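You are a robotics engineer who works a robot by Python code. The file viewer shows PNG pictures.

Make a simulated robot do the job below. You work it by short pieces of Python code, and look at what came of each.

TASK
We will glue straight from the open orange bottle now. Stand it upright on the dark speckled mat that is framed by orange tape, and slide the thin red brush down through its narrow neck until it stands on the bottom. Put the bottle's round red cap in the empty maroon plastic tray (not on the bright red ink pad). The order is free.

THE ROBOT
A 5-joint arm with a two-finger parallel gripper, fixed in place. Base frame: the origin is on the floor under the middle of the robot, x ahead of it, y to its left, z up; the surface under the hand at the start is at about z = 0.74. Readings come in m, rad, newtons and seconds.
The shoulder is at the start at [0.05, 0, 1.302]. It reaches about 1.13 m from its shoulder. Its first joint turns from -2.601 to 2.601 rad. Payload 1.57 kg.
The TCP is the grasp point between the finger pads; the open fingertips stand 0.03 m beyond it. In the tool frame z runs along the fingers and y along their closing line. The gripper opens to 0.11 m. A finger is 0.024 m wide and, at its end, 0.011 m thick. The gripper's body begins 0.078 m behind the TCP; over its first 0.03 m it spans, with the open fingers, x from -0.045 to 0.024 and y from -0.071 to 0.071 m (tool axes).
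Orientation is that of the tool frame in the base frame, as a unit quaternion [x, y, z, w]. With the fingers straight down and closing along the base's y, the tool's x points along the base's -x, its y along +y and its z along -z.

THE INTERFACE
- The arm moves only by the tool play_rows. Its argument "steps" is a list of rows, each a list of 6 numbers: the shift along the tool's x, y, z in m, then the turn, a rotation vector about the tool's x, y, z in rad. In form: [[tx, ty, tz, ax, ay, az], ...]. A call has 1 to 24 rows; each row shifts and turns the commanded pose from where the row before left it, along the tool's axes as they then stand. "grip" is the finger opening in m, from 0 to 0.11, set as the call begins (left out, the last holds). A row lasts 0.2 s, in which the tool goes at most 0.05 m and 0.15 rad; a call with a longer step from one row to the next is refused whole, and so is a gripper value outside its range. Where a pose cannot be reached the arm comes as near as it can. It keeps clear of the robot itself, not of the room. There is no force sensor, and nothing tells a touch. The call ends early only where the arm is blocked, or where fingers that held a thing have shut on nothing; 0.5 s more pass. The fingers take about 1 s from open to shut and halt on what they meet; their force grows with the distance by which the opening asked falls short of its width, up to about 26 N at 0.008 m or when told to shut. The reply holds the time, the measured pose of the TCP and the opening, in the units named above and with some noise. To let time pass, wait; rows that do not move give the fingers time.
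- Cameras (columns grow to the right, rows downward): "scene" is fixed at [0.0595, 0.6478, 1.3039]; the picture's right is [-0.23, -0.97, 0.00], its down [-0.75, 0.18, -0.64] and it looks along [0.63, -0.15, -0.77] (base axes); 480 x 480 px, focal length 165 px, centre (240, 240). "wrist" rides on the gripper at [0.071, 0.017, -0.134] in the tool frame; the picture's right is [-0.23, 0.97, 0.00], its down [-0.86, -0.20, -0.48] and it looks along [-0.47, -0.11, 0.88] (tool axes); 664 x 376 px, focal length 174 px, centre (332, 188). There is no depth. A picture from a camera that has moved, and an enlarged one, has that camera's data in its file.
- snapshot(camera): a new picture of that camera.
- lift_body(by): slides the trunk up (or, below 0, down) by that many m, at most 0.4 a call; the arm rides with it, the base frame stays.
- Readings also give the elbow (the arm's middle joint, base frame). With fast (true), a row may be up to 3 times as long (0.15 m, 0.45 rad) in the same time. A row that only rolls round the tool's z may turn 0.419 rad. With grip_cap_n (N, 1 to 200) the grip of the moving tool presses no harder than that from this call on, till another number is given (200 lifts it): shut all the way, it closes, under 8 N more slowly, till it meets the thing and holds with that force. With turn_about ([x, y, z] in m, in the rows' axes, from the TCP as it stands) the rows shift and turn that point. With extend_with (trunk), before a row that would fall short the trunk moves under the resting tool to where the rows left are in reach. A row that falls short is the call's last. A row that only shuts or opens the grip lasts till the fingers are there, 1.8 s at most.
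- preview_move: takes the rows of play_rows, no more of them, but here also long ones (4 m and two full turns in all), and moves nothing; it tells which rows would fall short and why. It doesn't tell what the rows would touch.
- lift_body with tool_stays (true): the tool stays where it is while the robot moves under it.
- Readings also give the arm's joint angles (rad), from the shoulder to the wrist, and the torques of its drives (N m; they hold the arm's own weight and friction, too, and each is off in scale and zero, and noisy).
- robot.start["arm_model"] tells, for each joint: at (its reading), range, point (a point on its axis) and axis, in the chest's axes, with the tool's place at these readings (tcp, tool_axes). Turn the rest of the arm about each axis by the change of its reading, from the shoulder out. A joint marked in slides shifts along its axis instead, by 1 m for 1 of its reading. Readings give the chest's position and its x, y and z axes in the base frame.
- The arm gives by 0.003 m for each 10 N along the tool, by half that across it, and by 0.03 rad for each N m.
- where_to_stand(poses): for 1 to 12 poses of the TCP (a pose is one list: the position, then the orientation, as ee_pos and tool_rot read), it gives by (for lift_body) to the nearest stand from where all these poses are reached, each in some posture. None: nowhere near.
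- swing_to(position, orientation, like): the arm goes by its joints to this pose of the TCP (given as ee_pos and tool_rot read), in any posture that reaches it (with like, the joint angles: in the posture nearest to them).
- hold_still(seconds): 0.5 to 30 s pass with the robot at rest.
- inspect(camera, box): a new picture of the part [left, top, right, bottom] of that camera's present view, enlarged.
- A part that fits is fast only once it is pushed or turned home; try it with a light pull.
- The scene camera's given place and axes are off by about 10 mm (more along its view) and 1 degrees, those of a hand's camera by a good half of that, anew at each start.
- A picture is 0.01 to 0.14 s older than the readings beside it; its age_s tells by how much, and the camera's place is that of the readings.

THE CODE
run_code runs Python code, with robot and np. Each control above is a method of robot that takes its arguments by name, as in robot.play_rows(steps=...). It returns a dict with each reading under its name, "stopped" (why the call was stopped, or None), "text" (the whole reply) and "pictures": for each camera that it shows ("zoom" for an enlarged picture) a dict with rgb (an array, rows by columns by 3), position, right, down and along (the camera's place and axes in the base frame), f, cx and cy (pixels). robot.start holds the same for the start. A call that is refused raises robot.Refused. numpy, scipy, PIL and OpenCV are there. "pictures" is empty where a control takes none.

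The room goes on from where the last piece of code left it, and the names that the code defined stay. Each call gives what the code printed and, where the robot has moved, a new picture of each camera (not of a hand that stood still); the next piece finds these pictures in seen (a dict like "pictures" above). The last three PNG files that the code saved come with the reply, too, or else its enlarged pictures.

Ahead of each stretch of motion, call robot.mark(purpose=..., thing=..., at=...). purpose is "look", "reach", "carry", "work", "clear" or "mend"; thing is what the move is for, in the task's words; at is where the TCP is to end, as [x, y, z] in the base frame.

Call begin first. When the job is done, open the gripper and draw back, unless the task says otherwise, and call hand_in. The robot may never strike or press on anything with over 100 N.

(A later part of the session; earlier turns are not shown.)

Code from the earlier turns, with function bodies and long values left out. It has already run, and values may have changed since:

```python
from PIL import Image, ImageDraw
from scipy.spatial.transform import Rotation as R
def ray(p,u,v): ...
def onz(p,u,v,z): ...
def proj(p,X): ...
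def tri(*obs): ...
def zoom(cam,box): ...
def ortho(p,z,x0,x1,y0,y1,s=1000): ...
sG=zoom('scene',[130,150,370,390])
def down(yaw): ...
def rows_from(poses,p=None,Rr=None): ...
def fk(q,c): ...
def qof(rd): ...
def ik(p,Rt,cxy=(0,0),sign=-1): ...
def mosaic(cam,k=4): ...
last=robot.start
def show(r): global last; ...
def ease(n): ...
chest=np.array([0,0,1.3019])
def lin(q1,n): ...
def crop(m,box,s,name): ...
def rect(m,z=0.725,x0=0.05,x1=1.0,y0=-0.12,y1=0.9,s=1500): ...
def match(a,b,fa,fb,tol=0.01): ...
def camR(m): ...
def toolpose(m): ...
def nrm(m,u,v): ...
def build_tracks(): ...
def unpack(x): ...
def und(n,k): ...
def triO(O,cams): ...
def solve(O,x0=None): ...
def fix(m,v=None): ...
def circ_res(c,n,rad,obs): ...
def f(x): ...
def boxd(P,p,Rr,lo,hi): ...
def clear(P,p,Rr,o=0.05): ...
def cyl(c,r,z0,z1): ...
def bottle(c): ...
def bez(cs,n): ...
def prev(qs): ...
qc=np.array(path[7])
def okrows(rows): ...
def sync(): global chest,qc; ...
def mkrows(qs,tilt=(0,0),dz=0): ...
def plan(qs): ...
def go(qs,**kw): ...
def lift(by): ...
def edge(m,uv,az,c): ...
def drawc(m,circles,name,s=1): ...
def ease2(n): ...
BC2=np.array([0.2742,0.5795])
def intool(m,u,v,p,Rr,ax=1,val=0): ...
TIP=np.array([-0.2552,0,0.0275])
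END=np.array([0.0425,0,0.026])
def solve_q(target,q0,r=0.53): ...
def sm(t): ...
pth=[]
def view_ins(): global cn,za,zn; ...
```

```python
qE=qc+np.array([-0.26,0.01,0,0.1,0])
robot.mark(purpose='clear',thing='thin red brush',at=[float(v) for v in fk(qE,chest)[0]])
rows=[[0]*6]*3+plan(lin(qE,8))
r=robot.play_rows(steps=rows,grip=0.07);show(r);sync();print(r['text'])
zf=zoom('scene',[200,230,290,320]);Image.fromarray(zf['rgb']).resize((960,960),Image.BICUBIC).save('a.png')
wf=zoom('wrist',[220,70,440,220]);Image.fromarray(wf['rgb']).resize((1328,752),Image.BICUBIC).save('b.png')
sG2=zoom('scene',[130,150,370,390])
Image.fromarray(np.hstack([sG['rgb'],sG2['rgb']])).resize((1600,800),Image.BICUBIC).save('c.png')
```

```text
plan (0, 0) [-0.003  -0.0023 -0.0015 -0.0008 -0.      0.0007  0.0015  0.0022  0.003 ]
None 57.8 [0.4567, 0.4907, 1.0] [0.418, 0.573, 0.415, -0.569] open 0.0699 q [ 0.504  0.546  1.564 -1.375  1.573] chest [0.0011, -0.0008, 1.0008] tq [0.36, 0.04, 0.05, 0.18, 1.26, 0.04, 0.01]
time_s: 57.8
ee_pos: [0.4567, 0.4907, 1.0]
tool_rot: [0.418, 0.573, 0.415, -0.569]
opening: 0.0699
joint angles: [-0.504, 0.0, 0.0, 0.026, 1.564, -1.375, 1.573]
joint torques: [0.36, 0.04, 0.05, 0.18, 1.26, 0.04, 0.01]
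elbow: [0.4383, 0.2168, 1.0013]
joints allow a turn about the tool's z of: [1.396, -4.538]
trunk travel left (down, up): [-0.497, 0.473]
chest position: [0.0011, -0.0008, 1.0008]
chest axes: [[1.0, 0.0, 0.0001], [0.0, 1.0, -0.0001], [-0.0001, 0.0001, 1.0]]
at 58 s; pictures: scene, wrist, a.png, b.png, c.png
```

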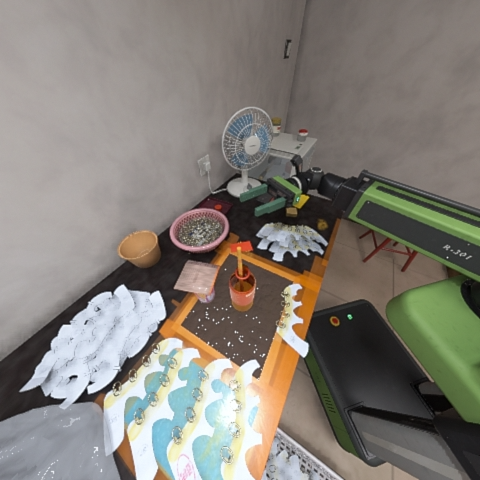

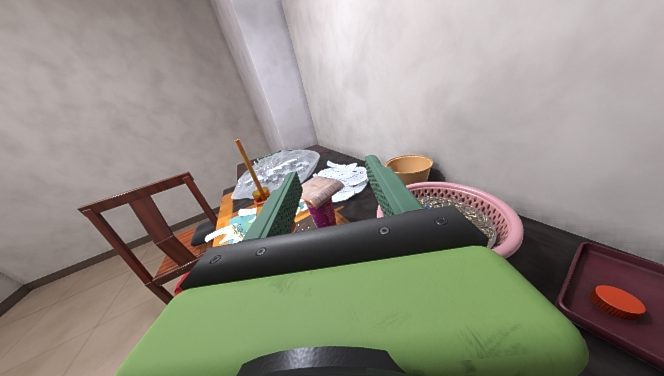

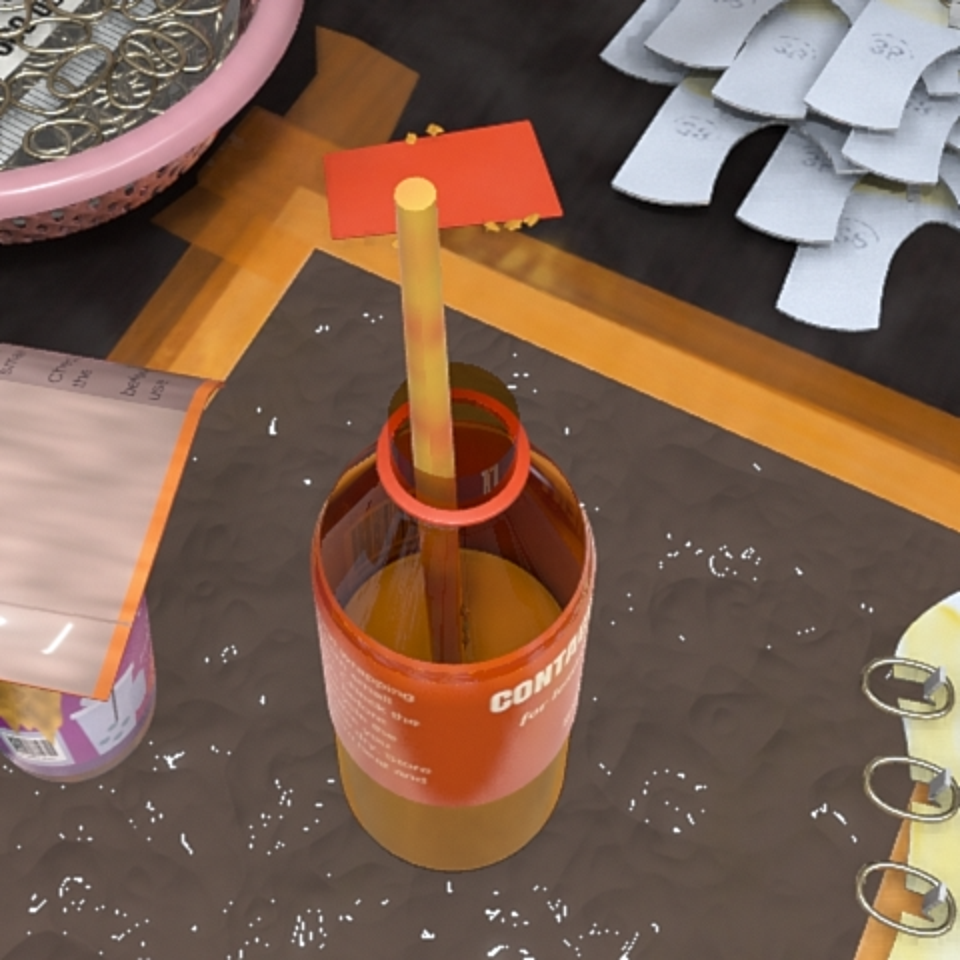

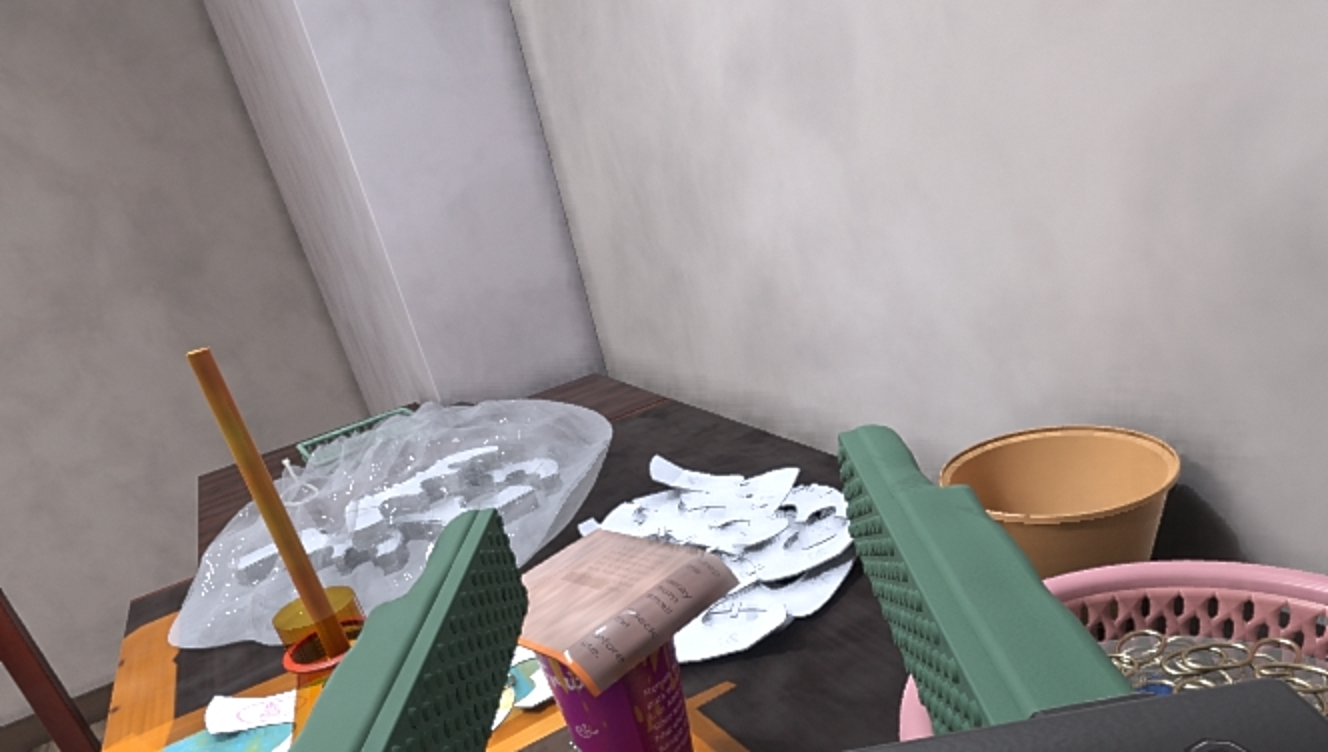

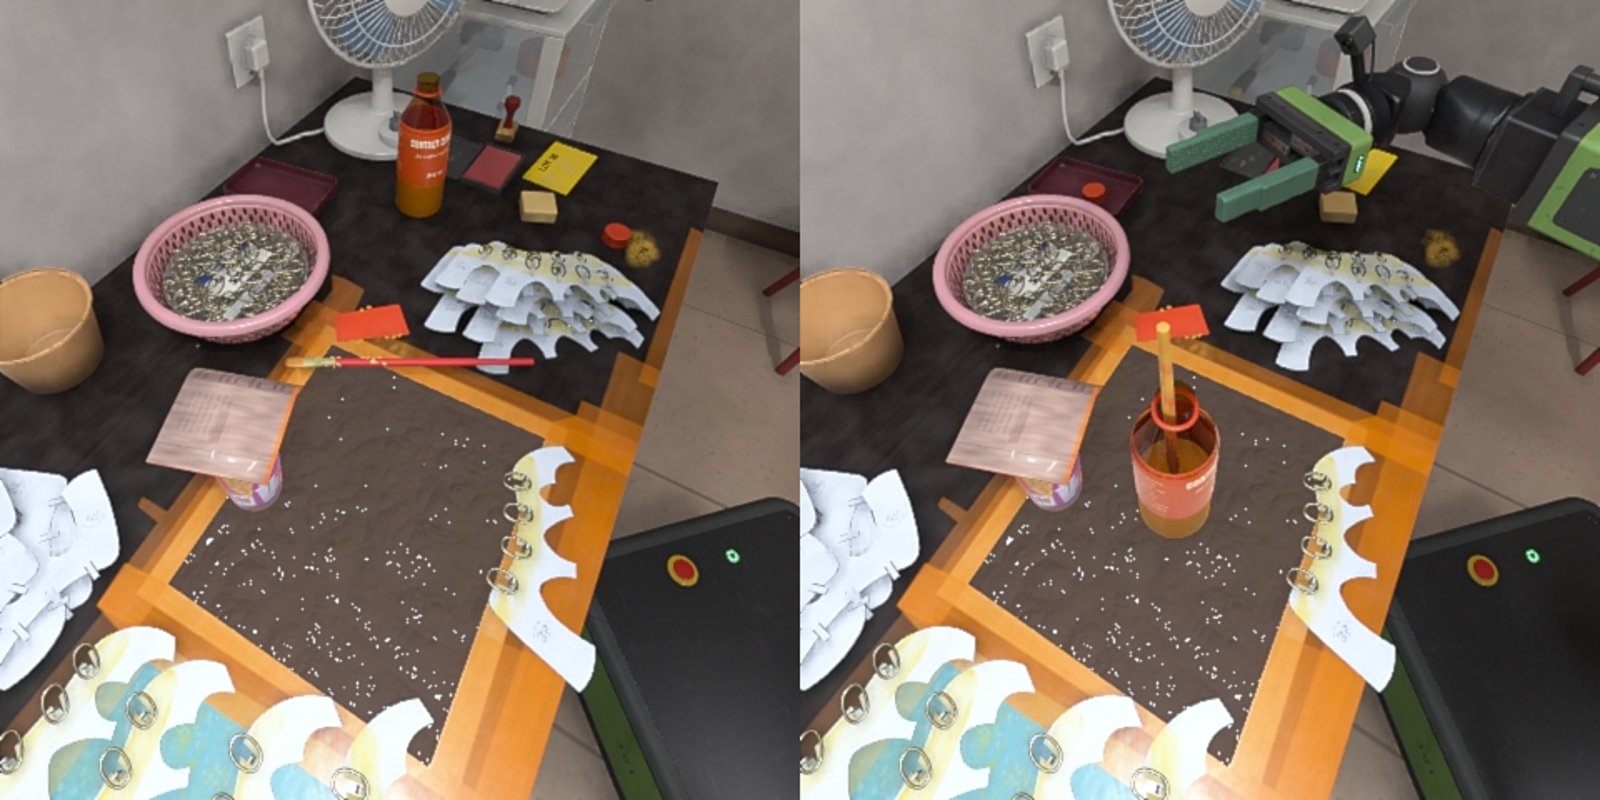

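```python
e=tri((fix(zf,'s'),207.5,96.5),(fix(wf,None),99,176));print(e,'tip z',e[0][2]-0.298)
```

```text
(array([0.2674, 0.5884, 1.041 ]), [0.0, 0.0]) tip z 0.7429909674342059
at 58 s; pictures: none, as the robot has not moved
```

Request:
hand_in()

```text
Handed in.
```

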